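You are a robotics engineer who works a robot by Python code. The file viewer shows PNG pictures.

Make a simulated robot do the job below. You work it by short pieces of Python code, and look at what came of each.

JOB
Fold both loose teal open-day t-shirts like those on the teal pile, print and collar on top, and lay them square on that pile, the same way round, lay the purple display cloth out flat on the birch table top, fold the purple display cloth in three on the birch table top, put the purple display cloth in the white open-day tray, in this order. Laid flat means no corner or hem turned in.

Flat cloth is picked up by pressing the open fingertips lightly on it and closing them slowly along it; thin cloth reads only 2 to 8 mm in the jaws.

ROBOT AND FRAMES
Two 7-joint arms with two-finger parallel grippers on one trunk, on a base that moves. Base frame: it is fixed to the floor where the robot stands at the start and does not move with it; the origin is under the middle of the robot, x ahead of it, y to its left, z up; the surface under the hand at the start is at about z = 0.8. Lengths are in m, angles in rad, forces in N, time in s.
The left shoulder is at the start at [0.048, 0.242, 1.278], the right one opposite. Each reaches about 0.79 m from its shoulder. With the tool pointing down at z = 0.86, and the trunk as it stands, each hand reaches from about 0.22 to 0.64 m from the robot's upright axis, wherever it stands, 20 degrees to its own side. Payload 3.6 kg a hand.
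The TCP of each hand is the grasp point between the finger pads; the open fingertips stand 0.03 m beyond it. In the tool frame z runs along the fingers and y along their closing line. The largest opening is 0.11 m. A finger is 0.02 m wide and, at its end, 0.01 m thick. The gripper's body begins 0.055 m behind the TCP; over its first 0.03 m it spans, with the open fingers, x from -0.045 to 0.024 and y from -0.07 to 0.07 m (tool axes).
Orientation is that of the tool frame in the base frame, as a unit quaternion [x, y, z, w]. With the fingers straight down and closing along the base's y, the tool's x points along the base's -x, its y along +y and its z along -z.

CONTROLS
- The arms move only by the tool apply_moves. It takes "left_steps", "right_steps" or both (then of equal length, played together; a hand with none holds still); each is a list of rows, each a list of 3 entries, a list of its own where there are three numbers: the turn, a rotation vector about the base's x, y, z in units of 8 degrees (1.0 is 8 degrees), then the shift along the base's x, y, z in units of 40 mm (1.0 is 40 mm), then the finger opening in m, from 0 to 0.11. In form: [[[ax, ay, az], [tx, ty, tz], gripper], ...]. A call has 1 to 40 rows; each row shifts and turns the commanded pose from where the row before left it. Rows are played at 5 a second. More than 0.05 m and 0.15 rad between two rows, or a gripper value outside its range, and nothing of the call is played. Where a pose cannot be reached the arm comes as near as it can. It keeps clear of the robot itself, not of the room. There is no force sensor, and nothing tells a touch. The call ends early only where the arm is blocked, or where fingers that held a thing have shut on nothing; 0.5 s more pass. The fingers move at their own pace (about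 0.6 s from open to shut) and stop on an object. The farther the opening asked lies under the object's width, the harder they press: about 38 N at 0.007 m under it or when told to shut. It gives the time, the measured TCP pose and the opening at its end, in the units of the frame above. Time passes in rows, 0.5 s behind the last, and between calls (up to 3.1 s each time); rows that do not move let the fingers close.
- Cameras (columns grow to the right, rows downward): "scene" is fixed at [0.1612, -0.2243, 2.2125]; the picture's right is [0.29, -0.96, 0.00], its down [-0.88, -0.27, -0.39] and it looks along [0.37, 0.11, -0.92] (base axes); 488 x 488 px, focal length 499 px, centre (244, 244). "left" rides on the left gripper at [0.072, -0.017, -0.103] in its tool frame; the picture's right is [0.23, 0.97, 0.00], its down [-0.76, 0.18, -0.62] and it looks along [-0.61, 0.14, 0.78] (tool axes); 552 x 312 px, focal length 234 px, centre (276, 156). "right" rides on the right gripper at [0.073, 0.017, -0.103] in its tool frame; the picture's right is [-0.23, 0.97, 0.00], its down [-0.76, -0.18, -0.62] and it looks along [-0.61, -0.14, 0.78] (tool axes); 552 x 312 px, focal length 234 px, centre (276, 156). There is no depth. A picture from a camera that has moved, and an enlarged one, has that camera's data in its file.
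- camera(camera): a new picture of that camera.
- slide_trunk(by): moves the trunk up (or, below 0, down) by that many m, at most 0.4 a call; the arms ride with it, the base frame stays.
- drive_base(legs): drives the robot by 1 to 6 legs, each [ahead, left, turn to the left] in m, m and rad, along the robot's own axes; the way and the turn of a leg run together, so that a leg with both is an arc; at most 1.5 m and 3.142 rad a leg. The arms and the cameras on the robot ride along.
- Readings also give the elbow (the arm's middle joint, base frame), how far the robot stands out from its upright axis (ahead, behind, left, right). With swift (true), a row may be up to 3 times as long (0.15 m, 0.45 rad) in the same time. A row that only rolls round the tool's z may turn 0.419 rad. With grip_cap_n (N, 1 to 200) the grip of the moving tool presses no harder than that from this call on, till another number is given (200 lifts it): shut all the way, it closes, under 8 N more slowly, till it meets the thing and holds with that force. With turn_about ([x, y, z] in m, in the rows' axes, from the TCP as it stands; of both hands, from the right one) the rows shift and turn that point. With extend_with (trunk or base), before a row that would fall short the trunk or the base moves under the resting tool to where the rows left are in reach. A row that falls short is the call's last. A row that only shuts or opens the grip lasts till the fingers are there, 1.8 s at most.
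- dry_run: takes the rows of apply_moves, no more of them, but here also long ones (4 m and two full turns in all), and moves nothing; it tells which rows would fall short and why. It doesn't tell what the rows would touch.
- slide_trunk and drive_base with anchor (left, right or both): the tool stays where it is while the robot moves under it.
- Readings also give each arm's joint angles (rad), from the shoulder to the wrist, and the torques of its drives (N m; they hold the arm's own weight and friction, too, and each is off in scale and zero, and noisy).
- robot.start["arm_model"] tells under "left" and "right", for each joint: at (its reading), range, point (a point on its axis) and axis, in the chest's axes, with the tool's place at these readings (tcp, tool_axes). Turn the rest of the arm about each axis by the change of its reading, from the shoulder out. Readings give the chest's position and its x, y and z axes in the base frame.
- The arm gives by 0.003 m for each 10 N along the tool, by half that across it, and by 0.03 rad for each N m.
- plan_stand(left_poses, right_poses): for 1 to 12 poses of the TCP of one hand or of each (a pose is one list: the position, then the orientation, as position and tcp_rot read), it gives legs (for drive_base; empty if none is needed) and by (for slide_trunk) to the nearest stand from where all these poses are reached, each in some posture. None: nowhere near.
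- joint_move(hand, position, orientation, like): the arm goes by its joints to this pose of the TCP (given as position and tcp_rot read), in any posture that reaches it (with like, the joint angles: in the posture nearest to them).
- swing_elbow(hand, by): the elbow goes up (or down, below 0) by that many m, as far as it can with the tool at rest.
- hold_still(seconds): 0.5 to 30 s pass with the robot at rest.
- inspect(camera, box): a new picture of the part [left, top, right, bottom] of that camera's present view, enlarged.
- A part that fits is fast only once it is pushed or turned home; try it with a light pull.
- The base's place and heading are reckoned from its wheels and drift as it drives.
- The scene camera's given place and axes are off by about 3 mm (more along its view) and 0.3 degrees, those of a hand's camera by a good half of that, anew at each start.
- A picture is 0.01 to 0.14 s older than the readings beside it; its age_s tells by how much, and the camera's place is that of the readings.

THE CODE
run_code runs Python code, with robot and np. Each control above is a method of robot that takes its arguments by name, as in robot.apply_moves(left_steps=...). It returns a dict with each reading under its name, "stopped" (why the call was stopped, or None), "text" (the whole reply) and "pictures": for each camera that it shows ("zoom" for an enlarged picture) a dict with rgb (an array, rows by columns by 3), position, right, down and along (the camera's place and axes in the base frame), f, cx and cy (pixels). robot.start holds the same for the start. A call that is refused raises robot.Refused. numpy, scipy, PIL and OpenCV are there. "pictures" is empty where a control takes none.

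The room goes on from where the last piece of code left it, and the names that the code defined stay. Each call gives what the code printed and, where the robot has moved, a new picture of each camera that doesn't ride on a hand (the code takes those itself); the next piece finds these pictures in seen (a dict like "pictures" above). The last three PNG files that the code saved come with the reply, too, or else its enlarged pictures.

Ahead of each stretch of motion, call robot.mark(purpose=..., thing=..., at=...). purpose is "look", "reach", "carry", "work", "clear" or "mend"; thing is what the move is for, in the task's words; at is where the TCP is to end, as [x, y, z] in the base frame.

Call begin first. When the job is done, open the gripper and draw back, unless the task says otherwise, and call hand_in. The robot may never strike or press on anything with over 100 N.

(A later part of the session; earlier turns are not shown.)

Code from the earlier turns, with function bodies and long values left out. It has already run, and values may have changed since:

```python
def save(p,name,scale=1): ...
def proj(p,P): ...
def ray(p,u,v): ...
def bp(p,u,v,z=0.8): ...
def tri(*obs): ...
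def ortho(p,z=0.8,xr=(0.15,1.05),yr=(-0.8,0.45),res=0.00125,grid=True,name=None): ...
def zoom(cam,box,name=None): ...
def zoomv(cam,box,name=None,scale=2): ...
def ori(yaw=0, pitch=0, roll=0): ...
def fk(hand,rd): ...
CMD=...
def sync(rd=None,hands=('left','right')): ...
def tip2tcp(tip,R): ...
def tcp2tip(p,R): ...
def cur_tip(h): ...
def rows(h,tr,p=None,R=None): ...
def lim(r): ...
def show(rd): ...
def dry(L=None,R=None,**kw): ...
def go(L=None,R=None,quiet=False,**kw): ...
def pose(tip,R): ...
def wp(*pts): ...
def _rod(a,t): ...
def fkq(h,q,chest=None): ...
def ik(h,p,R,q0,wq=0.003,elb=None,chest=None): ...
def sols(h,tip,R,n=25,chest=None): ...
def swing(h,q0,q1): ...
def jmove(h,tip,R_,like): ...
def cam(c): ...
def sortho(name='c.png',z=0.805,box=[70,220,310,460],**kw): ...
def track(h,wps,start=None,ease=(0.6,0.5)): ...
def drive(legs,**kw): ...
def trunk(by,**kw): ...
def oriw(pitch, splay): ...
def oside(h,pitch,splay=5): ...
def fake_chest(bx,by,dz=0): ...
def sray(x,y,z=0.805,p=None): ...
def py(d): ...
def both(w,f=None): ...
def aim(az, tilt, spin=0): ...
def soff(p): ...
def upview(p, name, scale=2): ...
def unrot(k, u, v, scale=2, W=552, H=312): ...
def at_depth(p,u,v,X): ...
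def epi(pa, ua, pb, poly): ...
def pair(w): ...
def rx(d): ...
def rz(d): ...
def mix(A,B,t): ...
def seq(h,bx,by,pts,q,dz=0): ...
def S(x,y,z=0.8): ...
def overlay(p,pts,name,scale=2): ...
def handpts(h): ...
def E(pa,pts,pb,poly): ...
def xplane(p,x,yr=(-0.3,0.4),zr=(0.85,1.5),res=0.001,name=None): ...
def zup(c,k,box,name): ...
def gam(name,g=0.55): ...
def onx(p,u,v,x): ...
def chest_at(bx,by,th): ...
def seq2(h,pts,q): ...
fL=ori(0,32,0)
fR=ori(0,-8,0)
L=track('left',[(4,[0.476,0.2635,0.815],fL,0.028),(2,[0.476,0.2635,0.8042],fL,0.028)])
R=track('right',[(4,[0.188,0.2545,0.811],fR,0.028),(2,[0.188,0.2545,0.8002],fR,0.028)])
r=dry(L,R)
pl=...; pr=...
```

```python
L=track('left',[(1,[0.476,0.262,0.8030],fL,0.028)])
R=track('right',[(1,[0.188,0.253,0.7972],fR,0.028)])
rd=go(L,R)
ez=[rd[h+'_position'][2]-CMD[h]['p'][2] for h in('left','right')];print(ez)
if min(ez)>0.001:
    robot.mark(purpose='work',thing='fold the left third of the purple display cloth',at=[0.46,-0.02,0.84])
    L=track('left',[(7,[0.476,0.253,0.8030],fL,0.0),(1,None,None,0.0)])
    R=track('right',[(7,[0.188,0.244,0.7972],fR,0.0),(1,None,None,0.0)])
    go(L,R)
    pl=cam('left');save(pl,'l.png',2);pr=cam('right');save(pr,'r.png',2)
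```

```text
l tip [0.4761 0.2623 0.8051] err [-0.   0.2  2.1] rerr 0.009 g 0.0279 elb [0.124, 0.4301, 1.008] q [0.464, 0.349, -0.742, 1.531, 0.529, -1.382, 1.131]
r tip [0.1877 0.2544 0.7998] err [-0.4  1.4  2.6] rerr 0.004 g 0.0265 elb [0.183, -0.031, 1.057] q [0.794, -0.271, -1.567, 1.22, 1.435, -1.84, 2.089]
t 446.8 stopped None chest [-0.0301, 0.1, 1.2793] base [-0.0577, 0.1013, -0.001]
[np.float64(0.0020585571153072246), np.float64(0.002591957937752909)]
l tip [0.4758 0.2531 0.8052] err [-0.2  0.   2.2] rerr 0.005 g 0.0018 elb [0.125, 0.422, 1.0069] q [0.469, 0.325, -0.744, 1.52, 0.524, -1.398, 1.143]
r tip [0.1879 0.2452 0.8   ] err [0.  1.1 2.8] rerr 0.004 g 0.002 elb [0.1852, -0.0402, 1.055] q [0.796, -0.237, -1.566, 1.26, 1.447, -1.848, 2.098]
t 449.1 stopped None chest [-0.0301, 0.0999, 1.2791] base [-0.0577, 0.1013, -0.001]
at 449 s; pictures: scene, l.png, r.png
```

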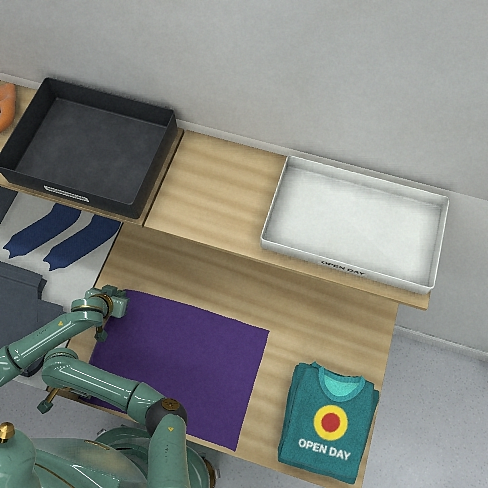

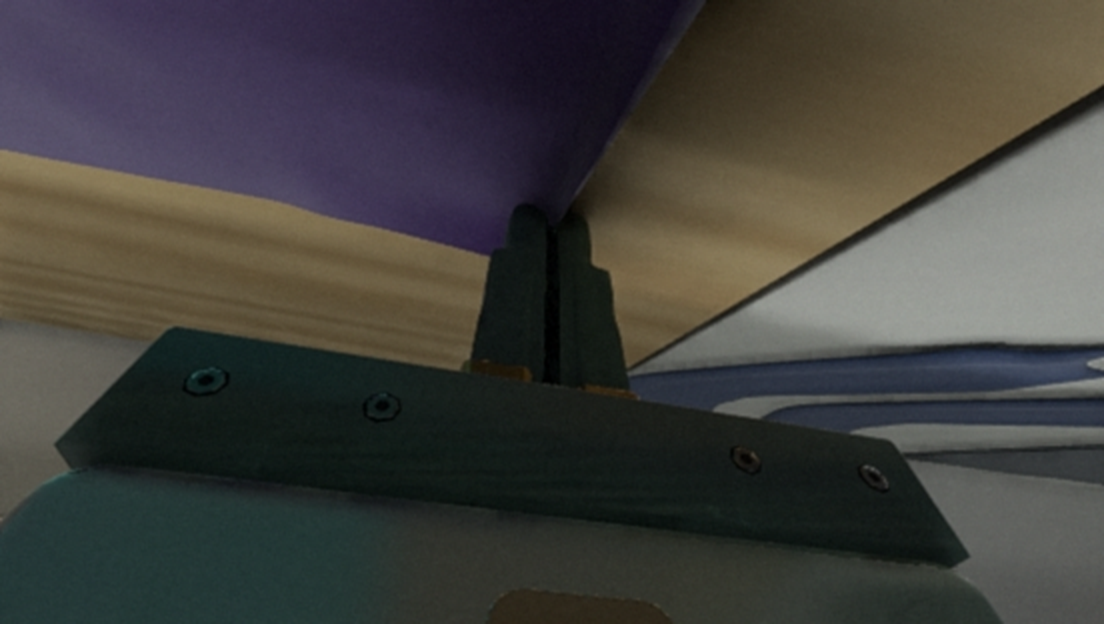

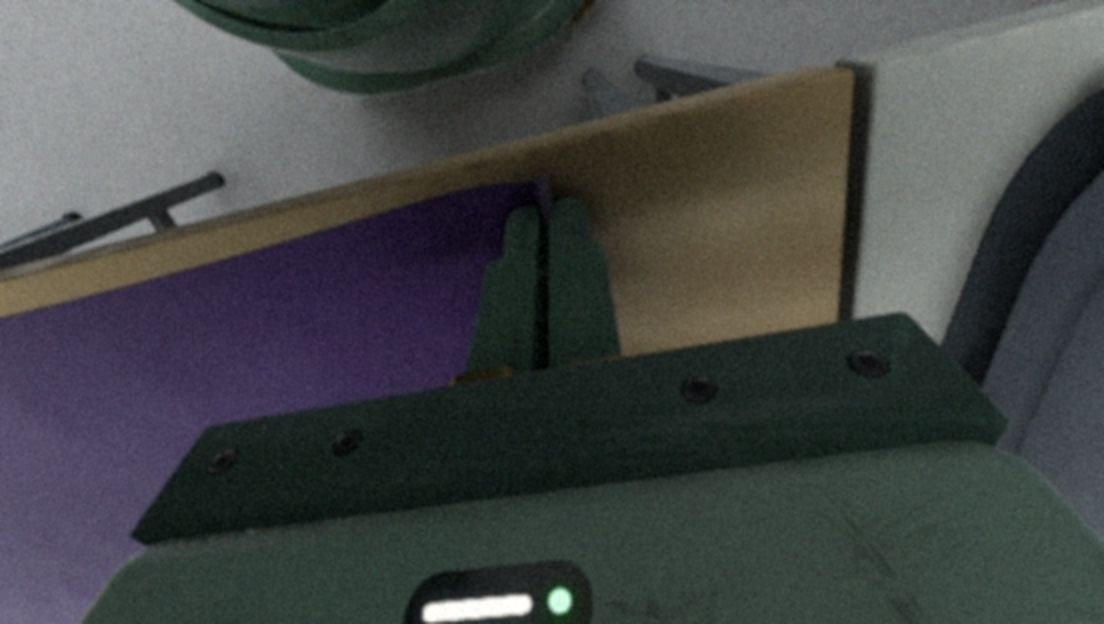

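```python
L=track('left',[(3,[0.476,0.238,0.842],ori(0,32,5),None),(3,[0.476,0.205,0.890],ori(0,33,14),None)])
R=track('right',[(3,[0.188,0.230,0.837],ori(0,-8,7),None),(3,[0.188,0.197,0.885],ori(0,-8,18),None)])
r=dry(L,R)
if 'every row' in r['text']:
    rd=go(L,R)
    if min(rd['left_grip_width'],rd['right_grip_width'])>0.0012:
        drive([[0.0,-0.15,0]])
        sortho('o.png',0.805,[30,200,330,488],xr=(0.08,0.62),yr=(-0.32,0.38),res=0.0007)
        pl=cam('left');kl=upview(pl,'l.png');pr=cam('right');kr=upview(pr,'r.png')
```

```text
left_steps 6 [0.023 0.053]
right_steps 6 [0.023 0.064]
every row is in reach
l tip [0.4765 0.2056 0.8903] err [0.4 0.5 0.2] rerr 0.005 g 0.0018 elb [0.152, 0.3561, 1.0091] q [0.552, 0.112, -0.763, 1.611, 0.48, -1.941, 1.274]
r tip [0.1886 0.1973 0.8855] err [0.7 0.5 0.5] rerr 0.010 g 0.002 elb [0.2059, -0.155, 1.051] q [0.826, 0.136, -1.435, 1.881, 1.471, -1.784, 2.142]
t 450.9 stopped None chest [-0.0291, 0.1004, 1.2789] base [-0.0577, 0.1014, -0.001]
l tip [0.4758 0.055  0.8902] err [0. 0. 0.] rerr 0.000 g 0.0018 elb [0.152, 0.2078, 1.0091] q [0.552, 0.113, -0.763, 1.611, 0.482, -1.939, 1.272]
r tip [0.1878 0.0475 0.885 ] err [0. 0. 0.] rerr 0.000 g 0.002 elb [0.2029, -0.3059, 1.0489] q [0.819, 0.141, -1.433, 1.89, 1.456, -1.775, 2.135]
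t 452.8 stopped None chest [-0.0298, -0.049, 1.2788] base [-0.0553, -0.0459, -0.004]
at 454 s; pictures: scene, o.png, l.png, r.png
```

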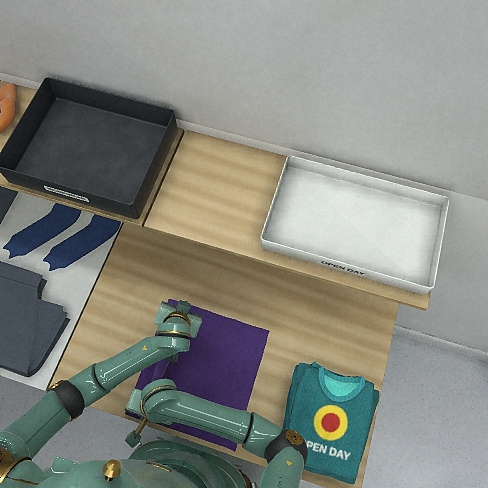

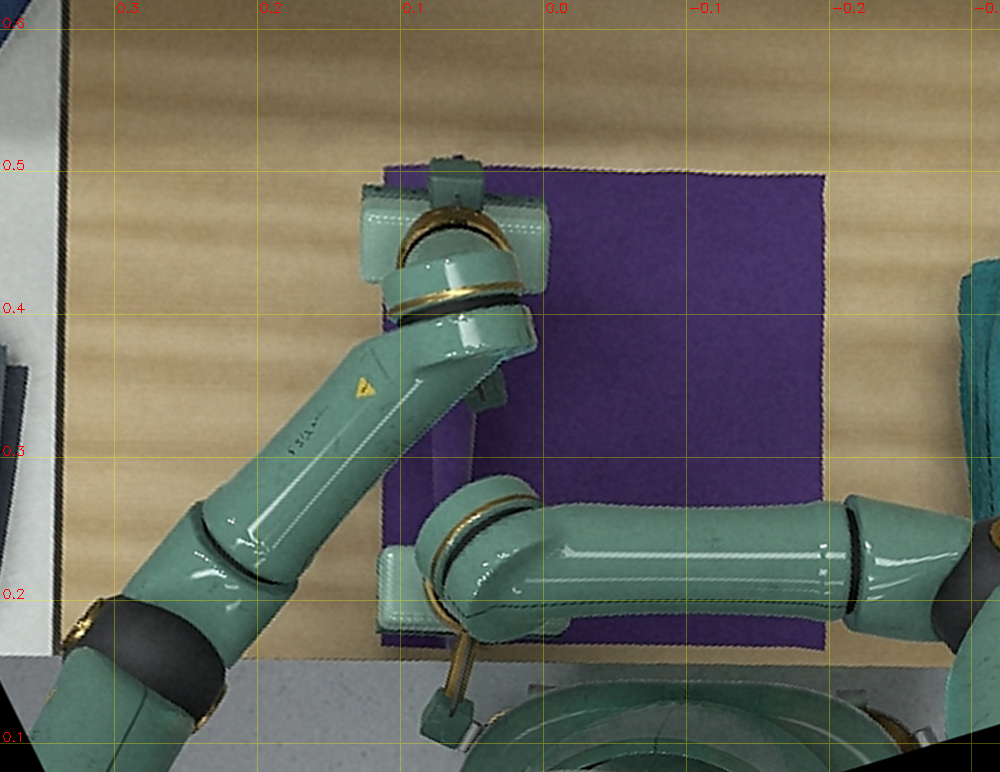

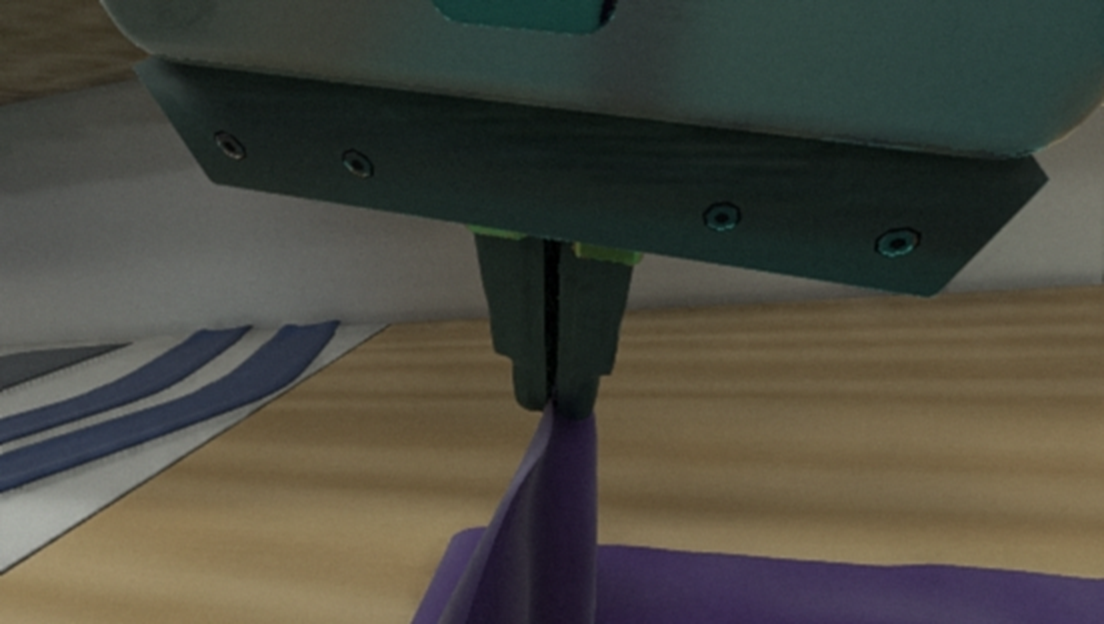

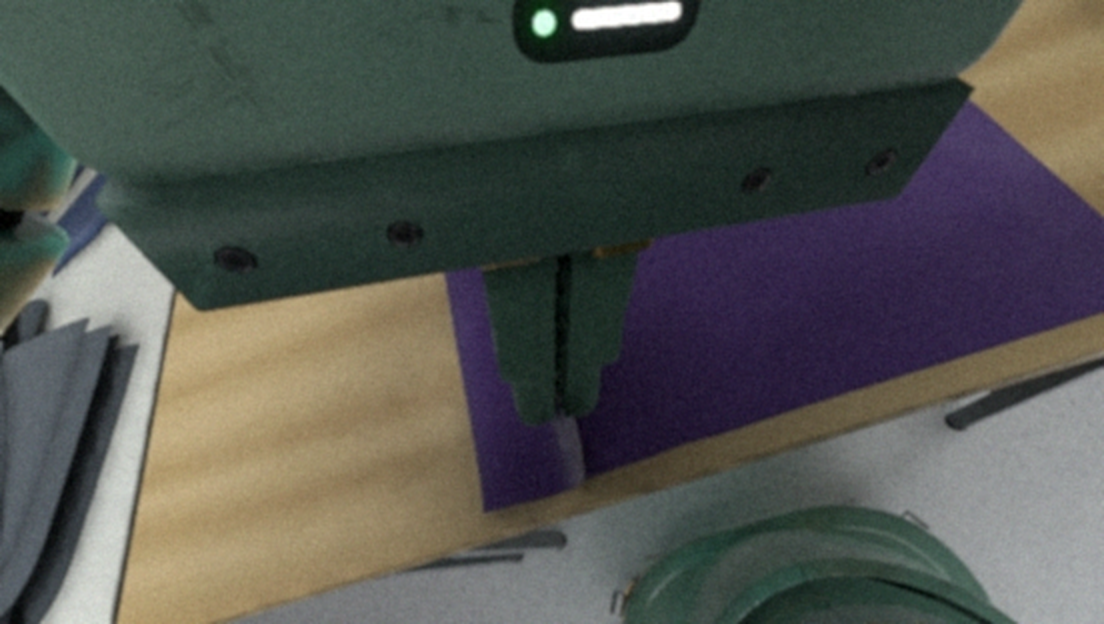

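```python
L=track('left',[(3,[0.476,0.036,0.852],ori(0,35,24),None),(3,[0.476,0.017,0.823],ori(0,35,30),None)])
R=track('right',[(3,[0.188,0.029,0.848],ori(0,-6,31),None),(3,[0.188,0.010,0.820],ori(0,-5,40),None)])
r=dry(L,R)
if 'every row' in r['text']:
    go(L,R)
    sortho('o.png',0.805,[30,200,330,488],xr=(0.08,0.62),yr=(-0.32,0.38),res=0.0007)
    pl=cam('left');kl=upview(pl,'l.png');pr=cam('right');kr=upview(pr,'r.png')
```

```text
left_steps 6 [0.017 0.059]
right_steps 6 [0.017 0.075]
every row is in reach
l tip [0.4759 0.0176 0.823 ] err [-0.1  0.7  0.1] rerr 0.004 g 0.0018 elb [0.165, 0.147, 1.021] q [0.623, -0.07, -0.988, 1.141, 0.204, -1.817, 1.36]
r tip [0.1879 0.0113 0.8198] err [-0.   1.2 -0.3] rerr 0.006 g 0.002 elb [0.1139, -0.4031, 1.0141] q [0.496, 0.459, -1.307, 1.901, 1.147, -1.089, 1.443]
t 456.0 stopped None chest [-0.0301, -0.0479, 1.279] base [-0.0553, -0.0455, -0.004]
at 456 s; pictures: scene, o.png, l.png, r.png
```

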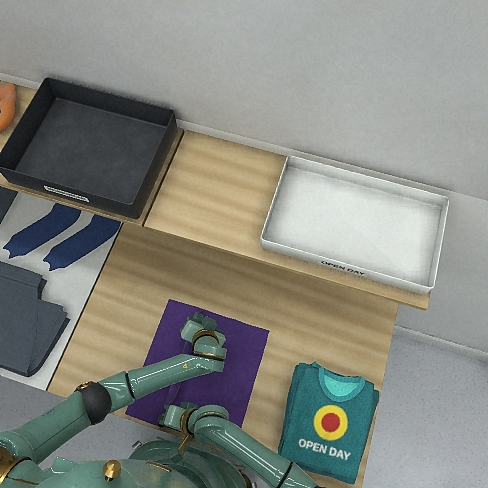

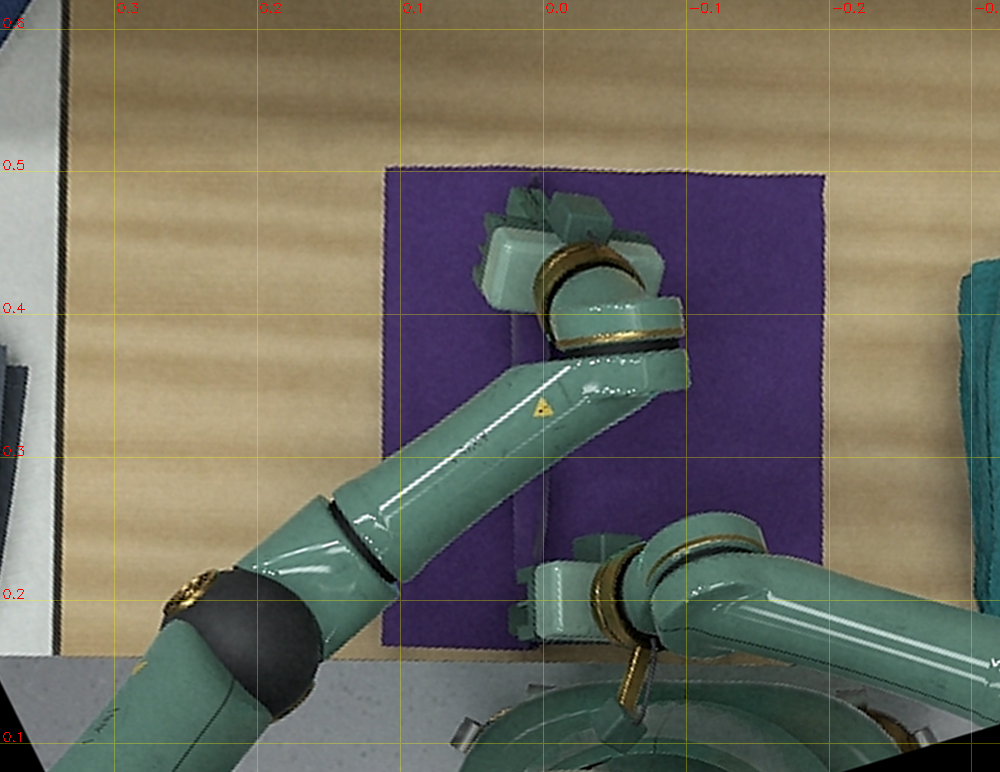

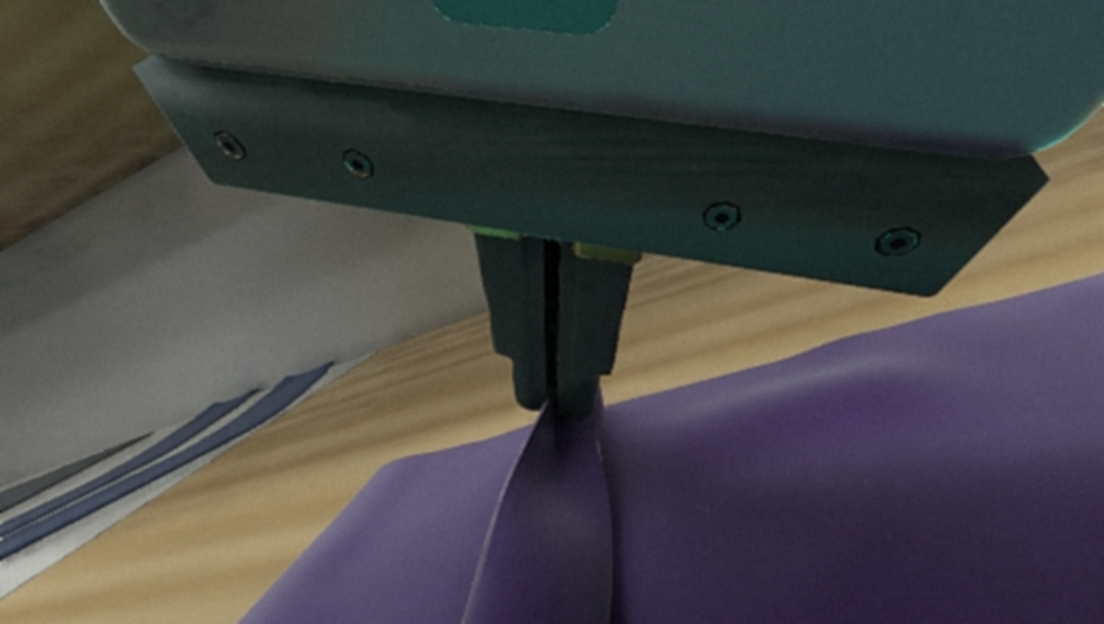

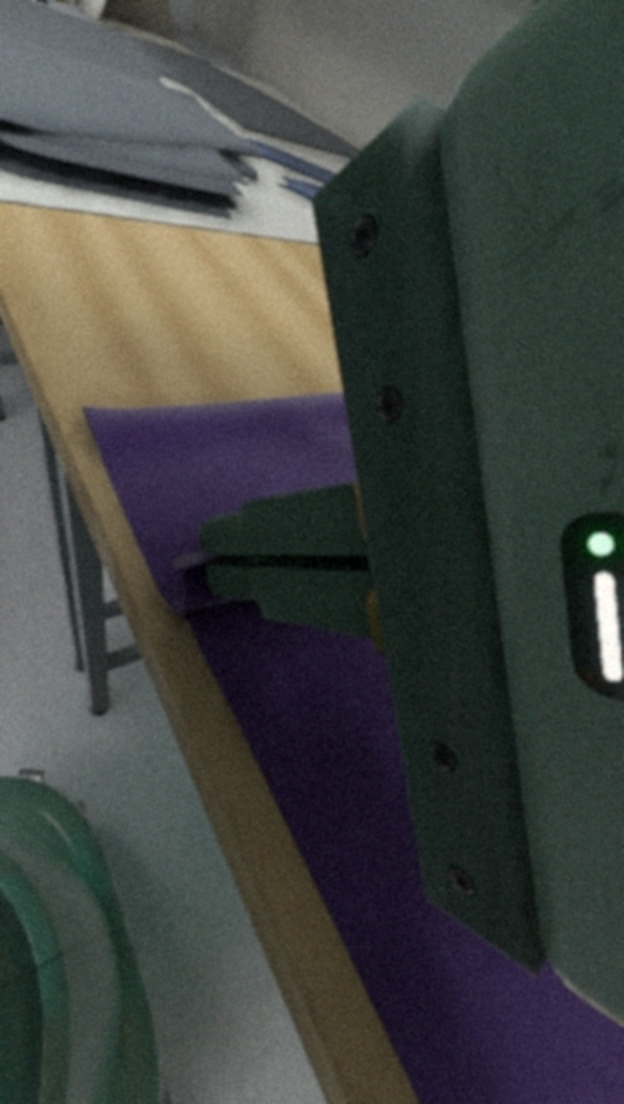

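```python
fL=ori(0,36,0)
L=track('left',[(2,[0.476,0.012,0.826],ori(0,35,28),0.022),(1,[0.476,0.006,0.825],ori(0,35,25),0.024),(4,[0.476,-0.048,0.821],ori(0,36,10),0.024),(4,[0.474,-0.103,0.86],fL,0.028)])
R=track('right',[(2,[0.188,0.005,0.823],ori(0,-5,36),0.022),(1,[0.188,-0.001,0.821],ori(0,-5,31),0.024),(4,[0.188,-0.055,0.816],ori(0,-5,10),0.024),(4,[0.188,-0.108,0.856],fR,0.028)])
r=dry(L,R)
if 'every row' in r['text']:
    go(L,R)
    pl=cam('left');kl=upview(pl,'l.png');pr=cam('right');kr=upview(pr,'r.png')
    sortho('o.png',0.805,[30,200,330,488],xr=(0.08,0.62),yr=(-0.32,0.38),res=0.0007)
```

```text
left_steps 11 [0.019 0.066]
right_steps 11 [0.019 0.092]
every row is in reach
l tip [ 0.4738 -0.103   0.8595] err [-0.1  0.  -0.5] rerr 0.005 g 0.0279 elb [0.166, 0.1241, 1.0282] q [0.635, -0.147, -0.932, 1.251, 0.323, -1.592, 1.442]
r tip [ 0.1883 -0.1072  0.8565] err [0.2 0.7 0.5] rerr 0.003 g 0.0279 elb [0.198, -0.3959, 1.071] q [0.864, 0.438, -1.51, 2.072, 1.63, -2.026, 2.26]
t 458.7 stopped None chest [-0.0301, -0.0479, 1.2791] base [-0.0553, -0.0455, -0.004]
at 459 s; pictures: scene, l.png, r.png, o.png
```

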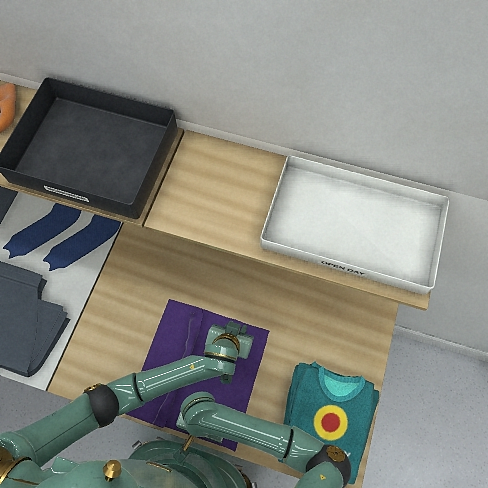

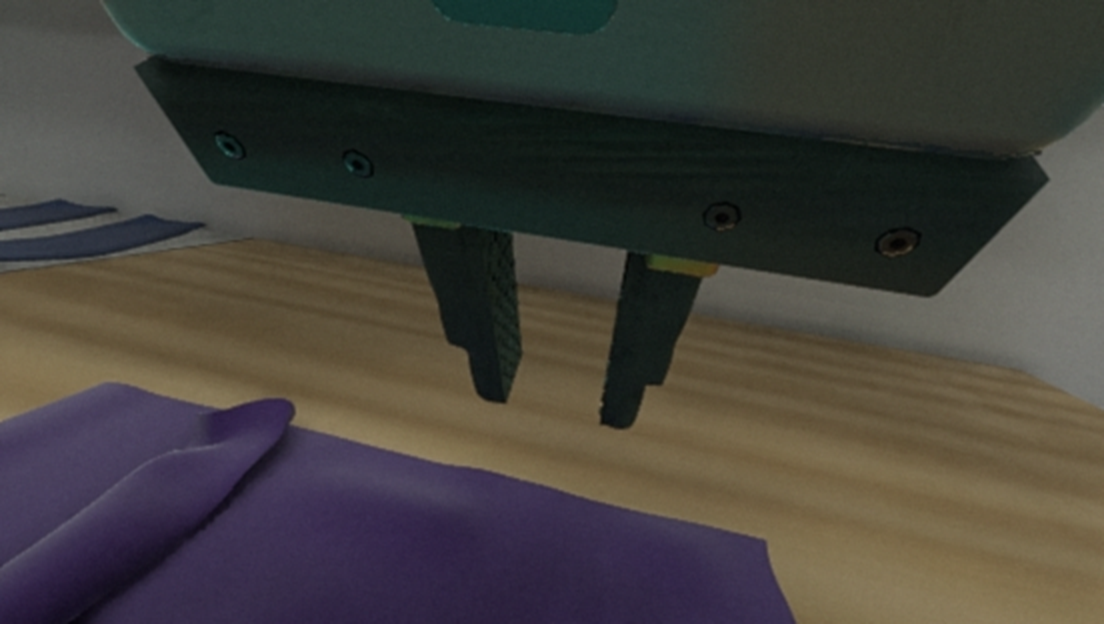

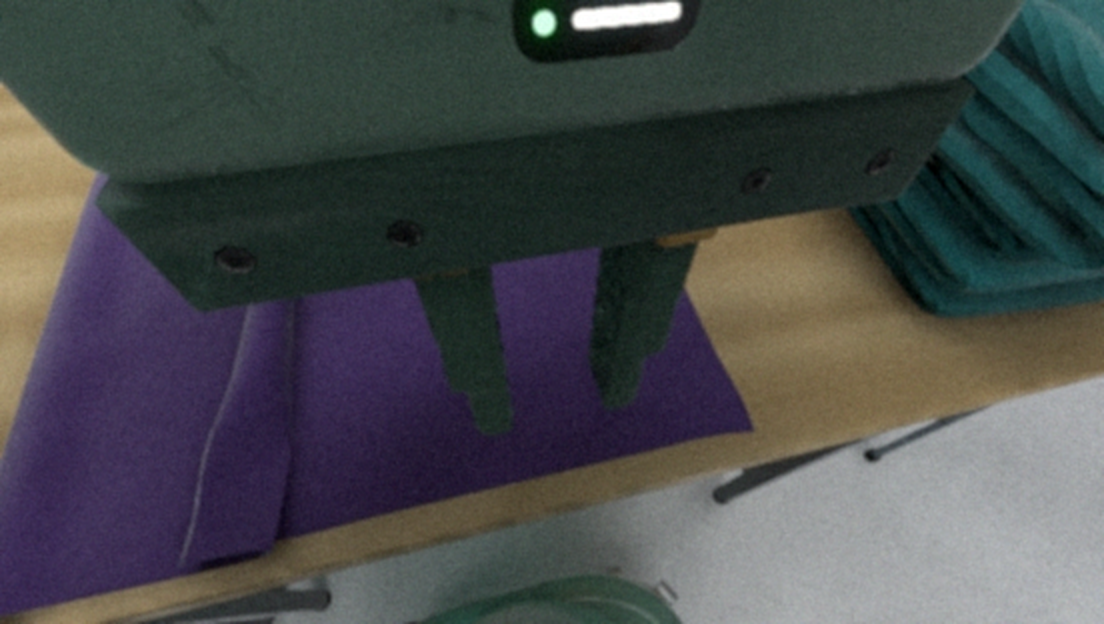

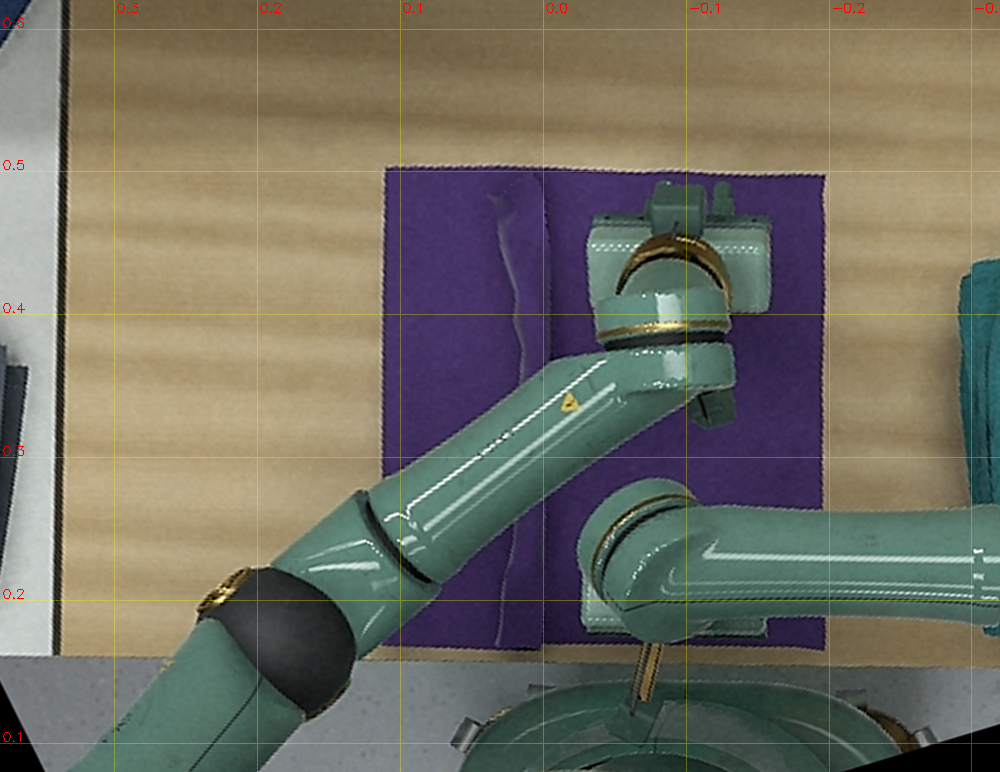

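```python
robot.mark(purpose='mend',thing='turned-back lip of the purple display cloth',at=[0.43,-0.05,0.835])
sL=aim(-75,34,0);sR=ori(90,0,0)
L=track('left',[(8,[0.44,0.045,0.85],mix(fL,sL,0.8),0.095),(3,[0.433,0.072,0.822],sL,0.105),(2,[0.433,0.072,0.8100],sL,0.105)])
R=track('right',[(8,[0.235,0.03,0.845],mix(fR,sR,0.72),0.09),(3,[0.245,0.054,0.815],mix(fR,sR,0.97),0.10),(2,[0.245,0.054,0.803],sR,0.10)])
r=dry(L,R)
if 'every row' in r['text']:
    go(L,R)
    pl=cam('left');kl=upview(pl,'l.png');pr=cam('right');kr=upview(pr,'r.png')
```

```text
left_steps 13 [0.024 0.131]
right_steps 13 [0.022 0.142]
every row is in reach
l tip [0.4331 0.0725 0.8105] err [0.1 0.6 0.4] rerr 0.005 g 0.1053 elb [0.168, 0.3458, 1.0688] q [0.73, 0.592, -1.044, 1.384, 1.599, -1.079, -0.546]
r tip [0.245  0.0551 0.8023] err [ 0.2  1.2 -0.7] rerr 0.007 g 0.1 elb [0.2022, -0.2289, 1.0548] q [0.841, -0.105, -1.539, 1.382, 1.356, -1.862, 0.504]
t 461.8 stopped None chest [-0.0298, -0.0477, 1.2783] base [-0.0553, -0.0455, -0.004]
at 462 s; pictures: scene, l.png, r.png
```

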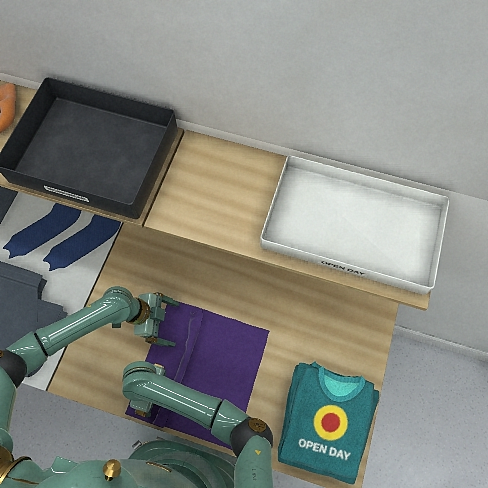

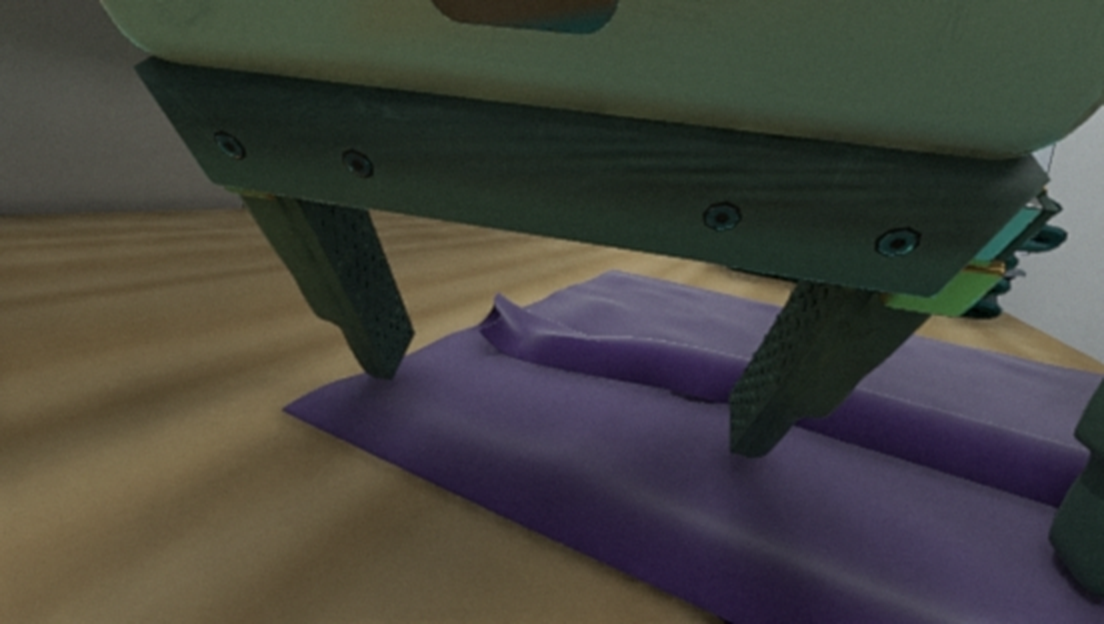

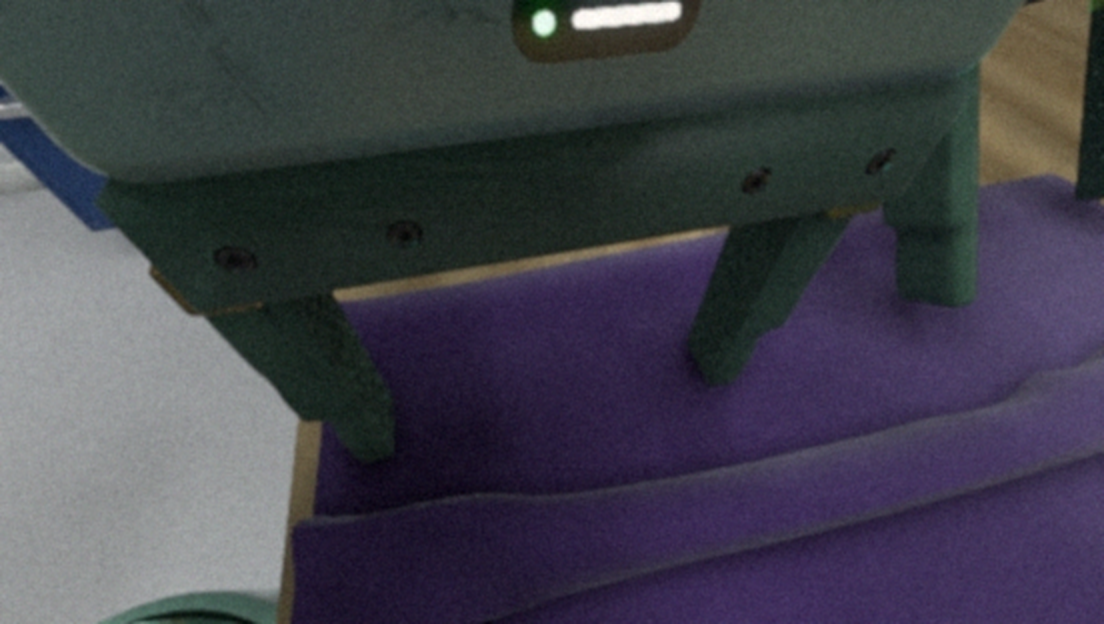

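```python
L=track('left',[(9,[0.433,-0.052,0.8100],sL,None),(2,[0.437,-0.075,0.825],sL,None)])
R=track('right',[(9,[0.245,-0.058,0.8035],sR,None),(2,[0.24,-0.08,0.82],sR,None)])
r=dry(L,R)
if 'every row' in r['text']:
    go(L,R)
    pl=cam('left');kl=upview(pl,'l.png');pr=cam('right');kr=upview(pr,'r.png')
    sortho('o.png',0.805,[30,200,330,488],xr=(0.08,0.62),yr=(-0.32,0.38),res=0.0007)
```

```text
left_steps 11 [0.016 0.   ]
right_steps 11 [0.015 0.   ]
every row is in reach
l tip [ 0.4368 -0.0741  0.8247] err [-0.1  0.8 -0.3] rerr 0.004 g 0.1053 elb [0.2079, 0.25, 1.059] q [0.819, 0.267, -1.14, 1.278, 1.365, -1.103, -0.243]
r tip [ 0.2405 -0.0789  0.8194] err [ 0.6  1.1 -0.6] rerr 0.005 g 0.1 elb [0.2011, -0.3651, 1.059] q [0.845, 0.332, -1.518, 1.861, 1.408, -1.92, 0.55]
t 464.5 stopped None chest [-0.0299, -0.0477, 1.2788] base [-0.0553, -0.0455, -0.004]
at 464 s; pictures: scene, l.png, r.png, o.png
```

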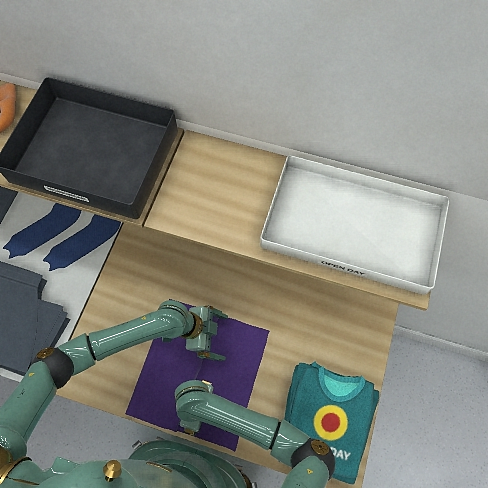

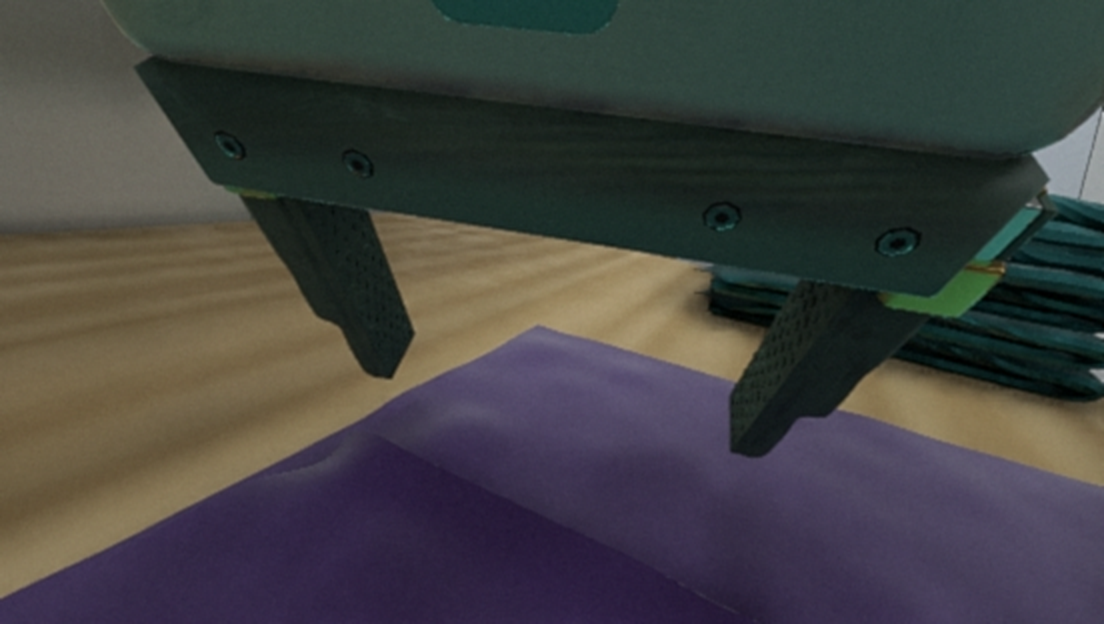

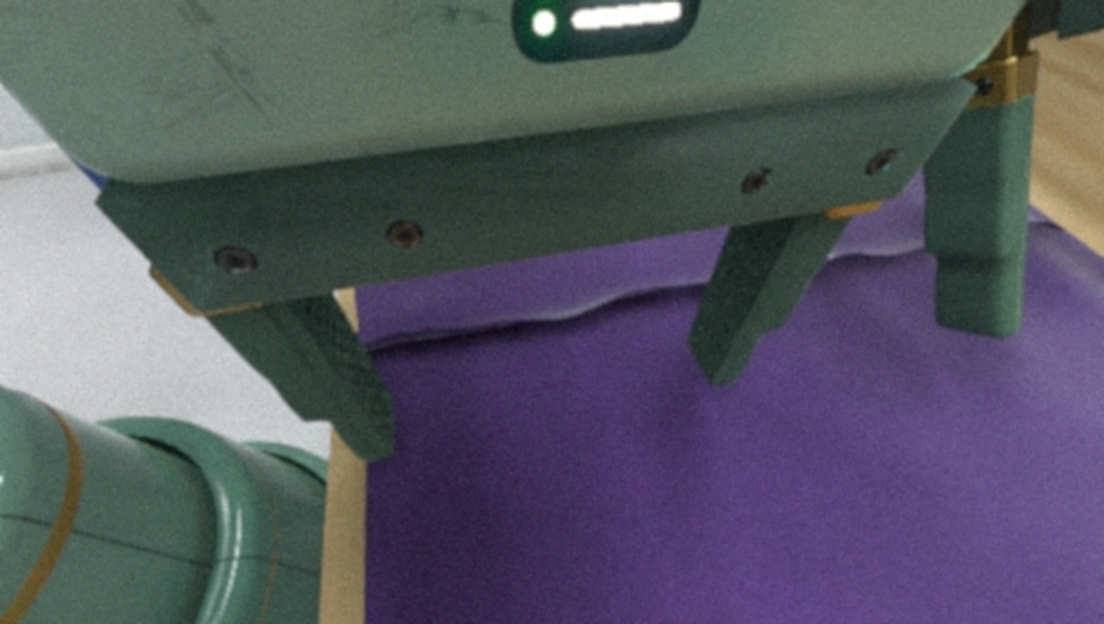

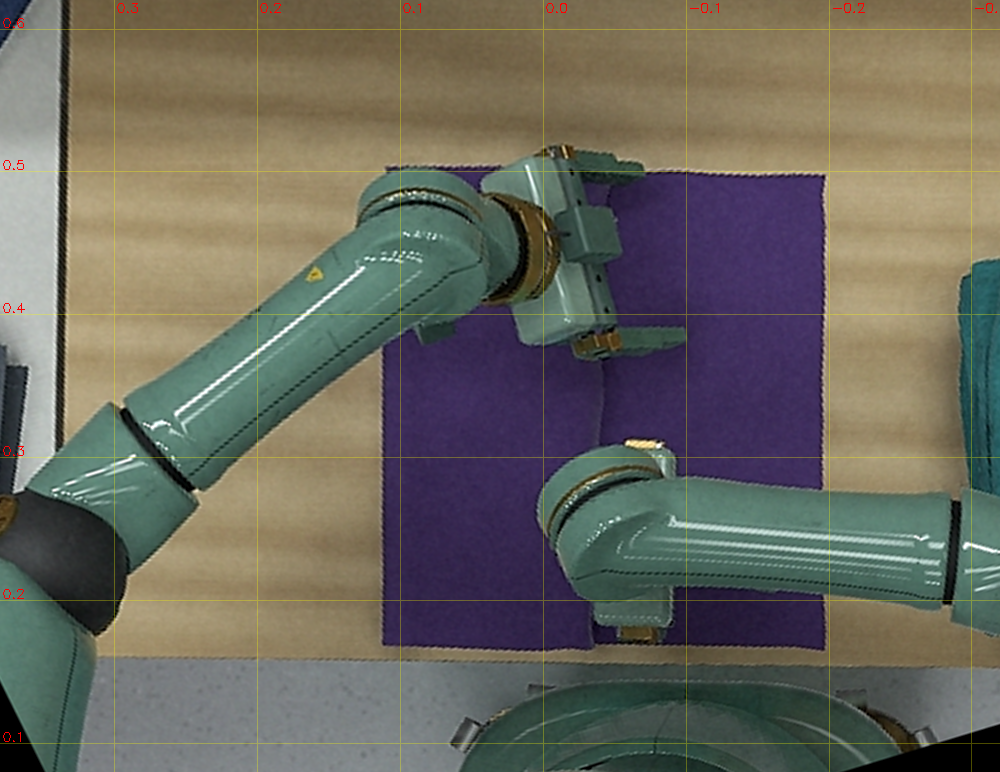

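```python
robot.mark(purpose='reach',thing='right edge of the purple display cloth',at=[0.46,-0.18,0.83])
L=track('left',[(5,[0.455,-0.09,0.855],mix(sL,fL,0.5),0.06),(5,[0.474,-0.103,0.858],fL,0.028)])
R=track('right',[(6,[0.21,-0.097,0.85],mix(sR,fR,0.55),0.06),(5,[0.188,-0.106,0.853],fR,0.028)])
L=L+[L[-1]]
r=dry(L,R)
if 'every row' in r['text']:
    go(L,R)
    drive([[0.0,-0.075,0.002]])
    pl=cam('left');save(pl,'l.png',2);pr=cam('right');save(pr,'r.png',2)
    sortho('o.png',0.803,[30,200,330,488],xr=(0.08,0.62),yr=(-0.32,0.38),res=0.0007)
```

```text
left_steps 11 [0.009 0.131]
right_steps 11 [0.009 0.144]
every row is in reach
l tip [ 0.4739 -0.103   0.8581] err [-0.1 -0.1  0.1] rerr 0.005 g 0.0283 elb [0.169, 0.1271, 1.0299] q [0.648, -0.138, -0.953, 1.244, 0.339, -1.588, 1.459]
r tip [ 0.1879 -0.1052  0.8531] err [0.  0.6 0.1] rerr 0.007 g 0.0279 elb [0.1968, -0.3952, 1.0702] q [0.859, 0.433, -1.513, 2.056, 1.618, -2.011, 2.246]
t 467.3 stopped None chest [-0.0299, -0.0481, 1.2798] base [-0.0553, -0.0455, -0.004]
l tip [ 0.4739 -0.1759  0.8581] err [0. 0. 0.] rerr 0.000 g 0.0283 elb [0.1689, 0.0532, 1.0299] q [0.646, -0.138, -0.955, 1.244, 0.339, -1.587, 1.457]
r tip [ 0.1881 -0.1786  0.8525] err [0. 0. 0.] rerr 0.000 g 0.0279 elb [0.1979, -0.468, 1.0701] q [0.859, 0.431, -1.513, 2.054, 1.618, -2.011, 2.244]
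t 468.9 stopped None chest [-0.0304, -0.1219, 1.2795] base [-0.0616, -0.1257, -0.003]
at 469 s; pictures: scene, l.png, r.png, o.png
```

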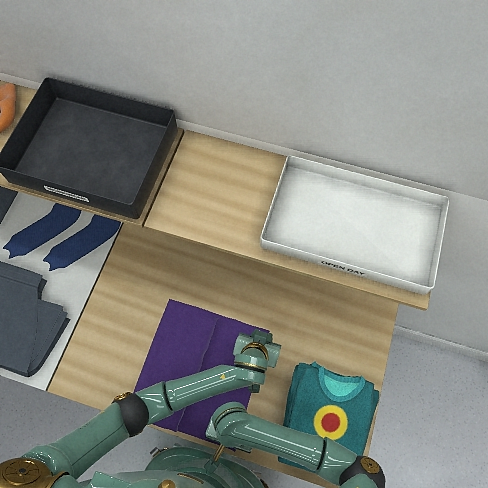

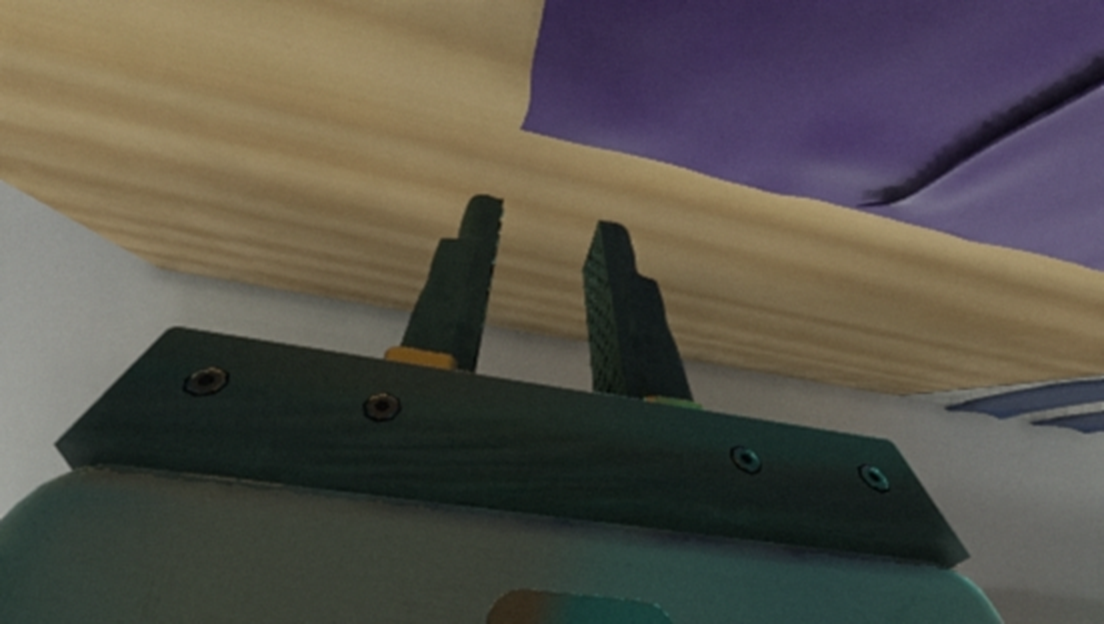

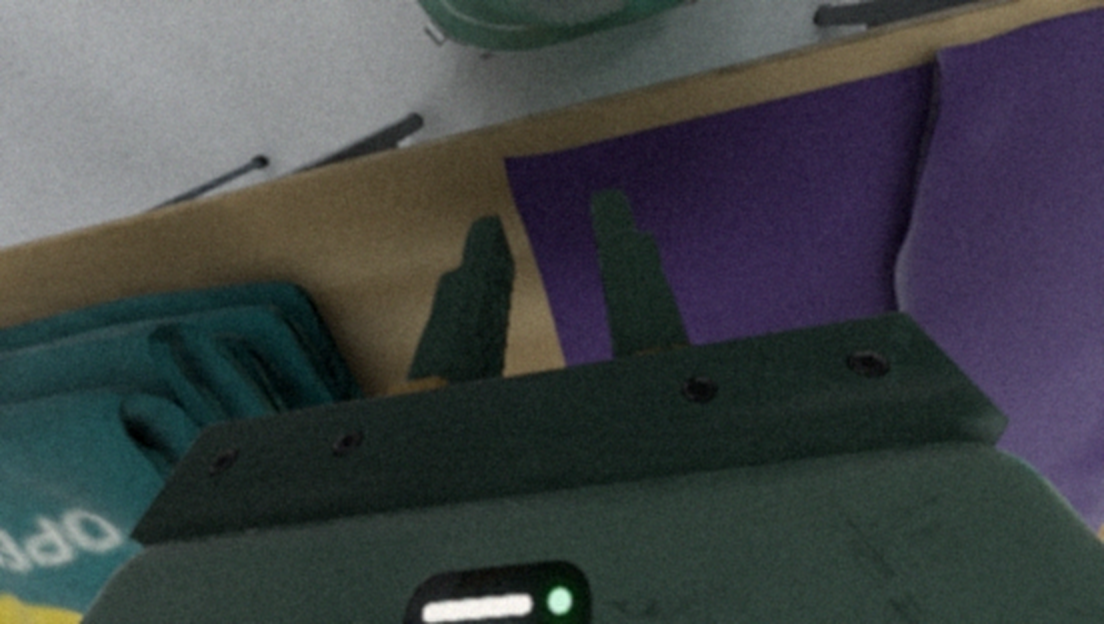

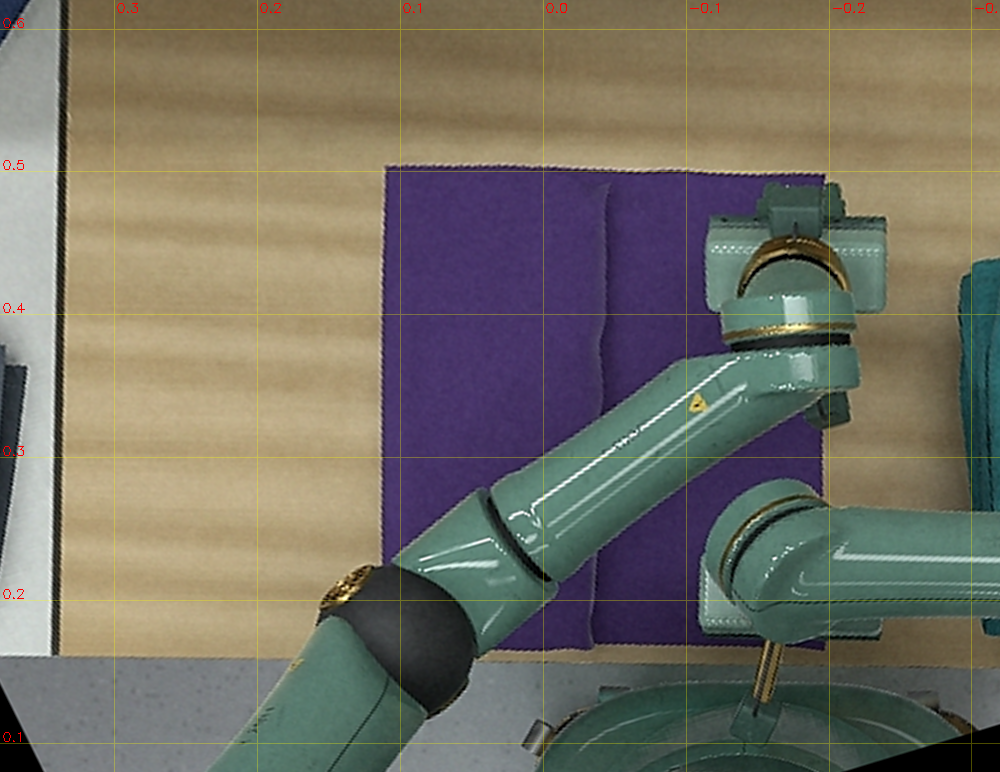

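```python
cL=bp(pl,521/2,129/2,0.800);eL=bp(pl,535/2,60/2,0.800);cR=bp(pr,504/2,158/2,0.799);eR=bp(pr,527/2,240/2,0.799)
print(cL.round(4),eL.round(4),cR.round(4),eR.round(4),'inner edge',bp(pl,870/2,205/2,0.802).round(3),bp(pr,937/2,52/2,0.803).round(3))
pLy=(cL[1]+eL[1])/2+0.0175;pRy=(cR[1]+eR[1])/2+0.0175;pLx=cL[0]-0.021;pRx=cR[0]+0.021
L=track('left',[(3,[pLx,pLy,0.815],fL,0.028),(2,[pLx,pLy,0.8036],fL,0.028)])
R=track('right',[(3,[pRx,pRy,0.810],fR,0.028),(2,[pRx,pRy,0.7978],fR,0.028)])
r=dry(L,R)
if 'every row' in r['text']:
    rd=go(L,R)
    ez=[rd[h+'_position'][2]-CMD[h]['p'][2] for h in('left','right')];print(ez)
    pl=cam('left');save(pl,'l.png',2);pr=cam('right');save(pr,'r.png',2)
```

```text
[ 0.503  -0.1908  0.8   ] [ 0.4658 -0.1907  0.8   ] [ 0.1716 -0.1962  0.799 ] [ 0.2082 -0.1959  0.799 ] inner edge [ 0.496 -0.033  0.802] [ 0.169 -0.036  0.803]
left_steps 5 [0.017 0.002]
right_steps 5 [0.017 0.003]
every row is in reach
l tip [ 0.4819 -0.1735  0.8056] err [-0.2 -0.2  1.9] rerr 0.004 g 0.0283 elb [0.172, 0.0471, 1.034] q [0.667, -0.152, -1.014, 1.023, 0.251, -1.34, 1.45]
r tip [ 0.193  -0.1789  0.8006] err [ 0.2 -0.5  2.8] rerr 0.007 g 0.0281 elb [0.1771, -0.4639, 1.0491] q [0.757, 0.415, -1.511, 1.906, 1.443, -1.89, 2.08]
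t 470.4 stopped None chest [-0.0313, -0.122, 1.2798] base [-0.0617, -0.1255, -0.003]
[np.float64(0.0019294901687515464), np.float64(0.002791957937752998)]
at 470 s; pictures: scene, l.png, r.png
```

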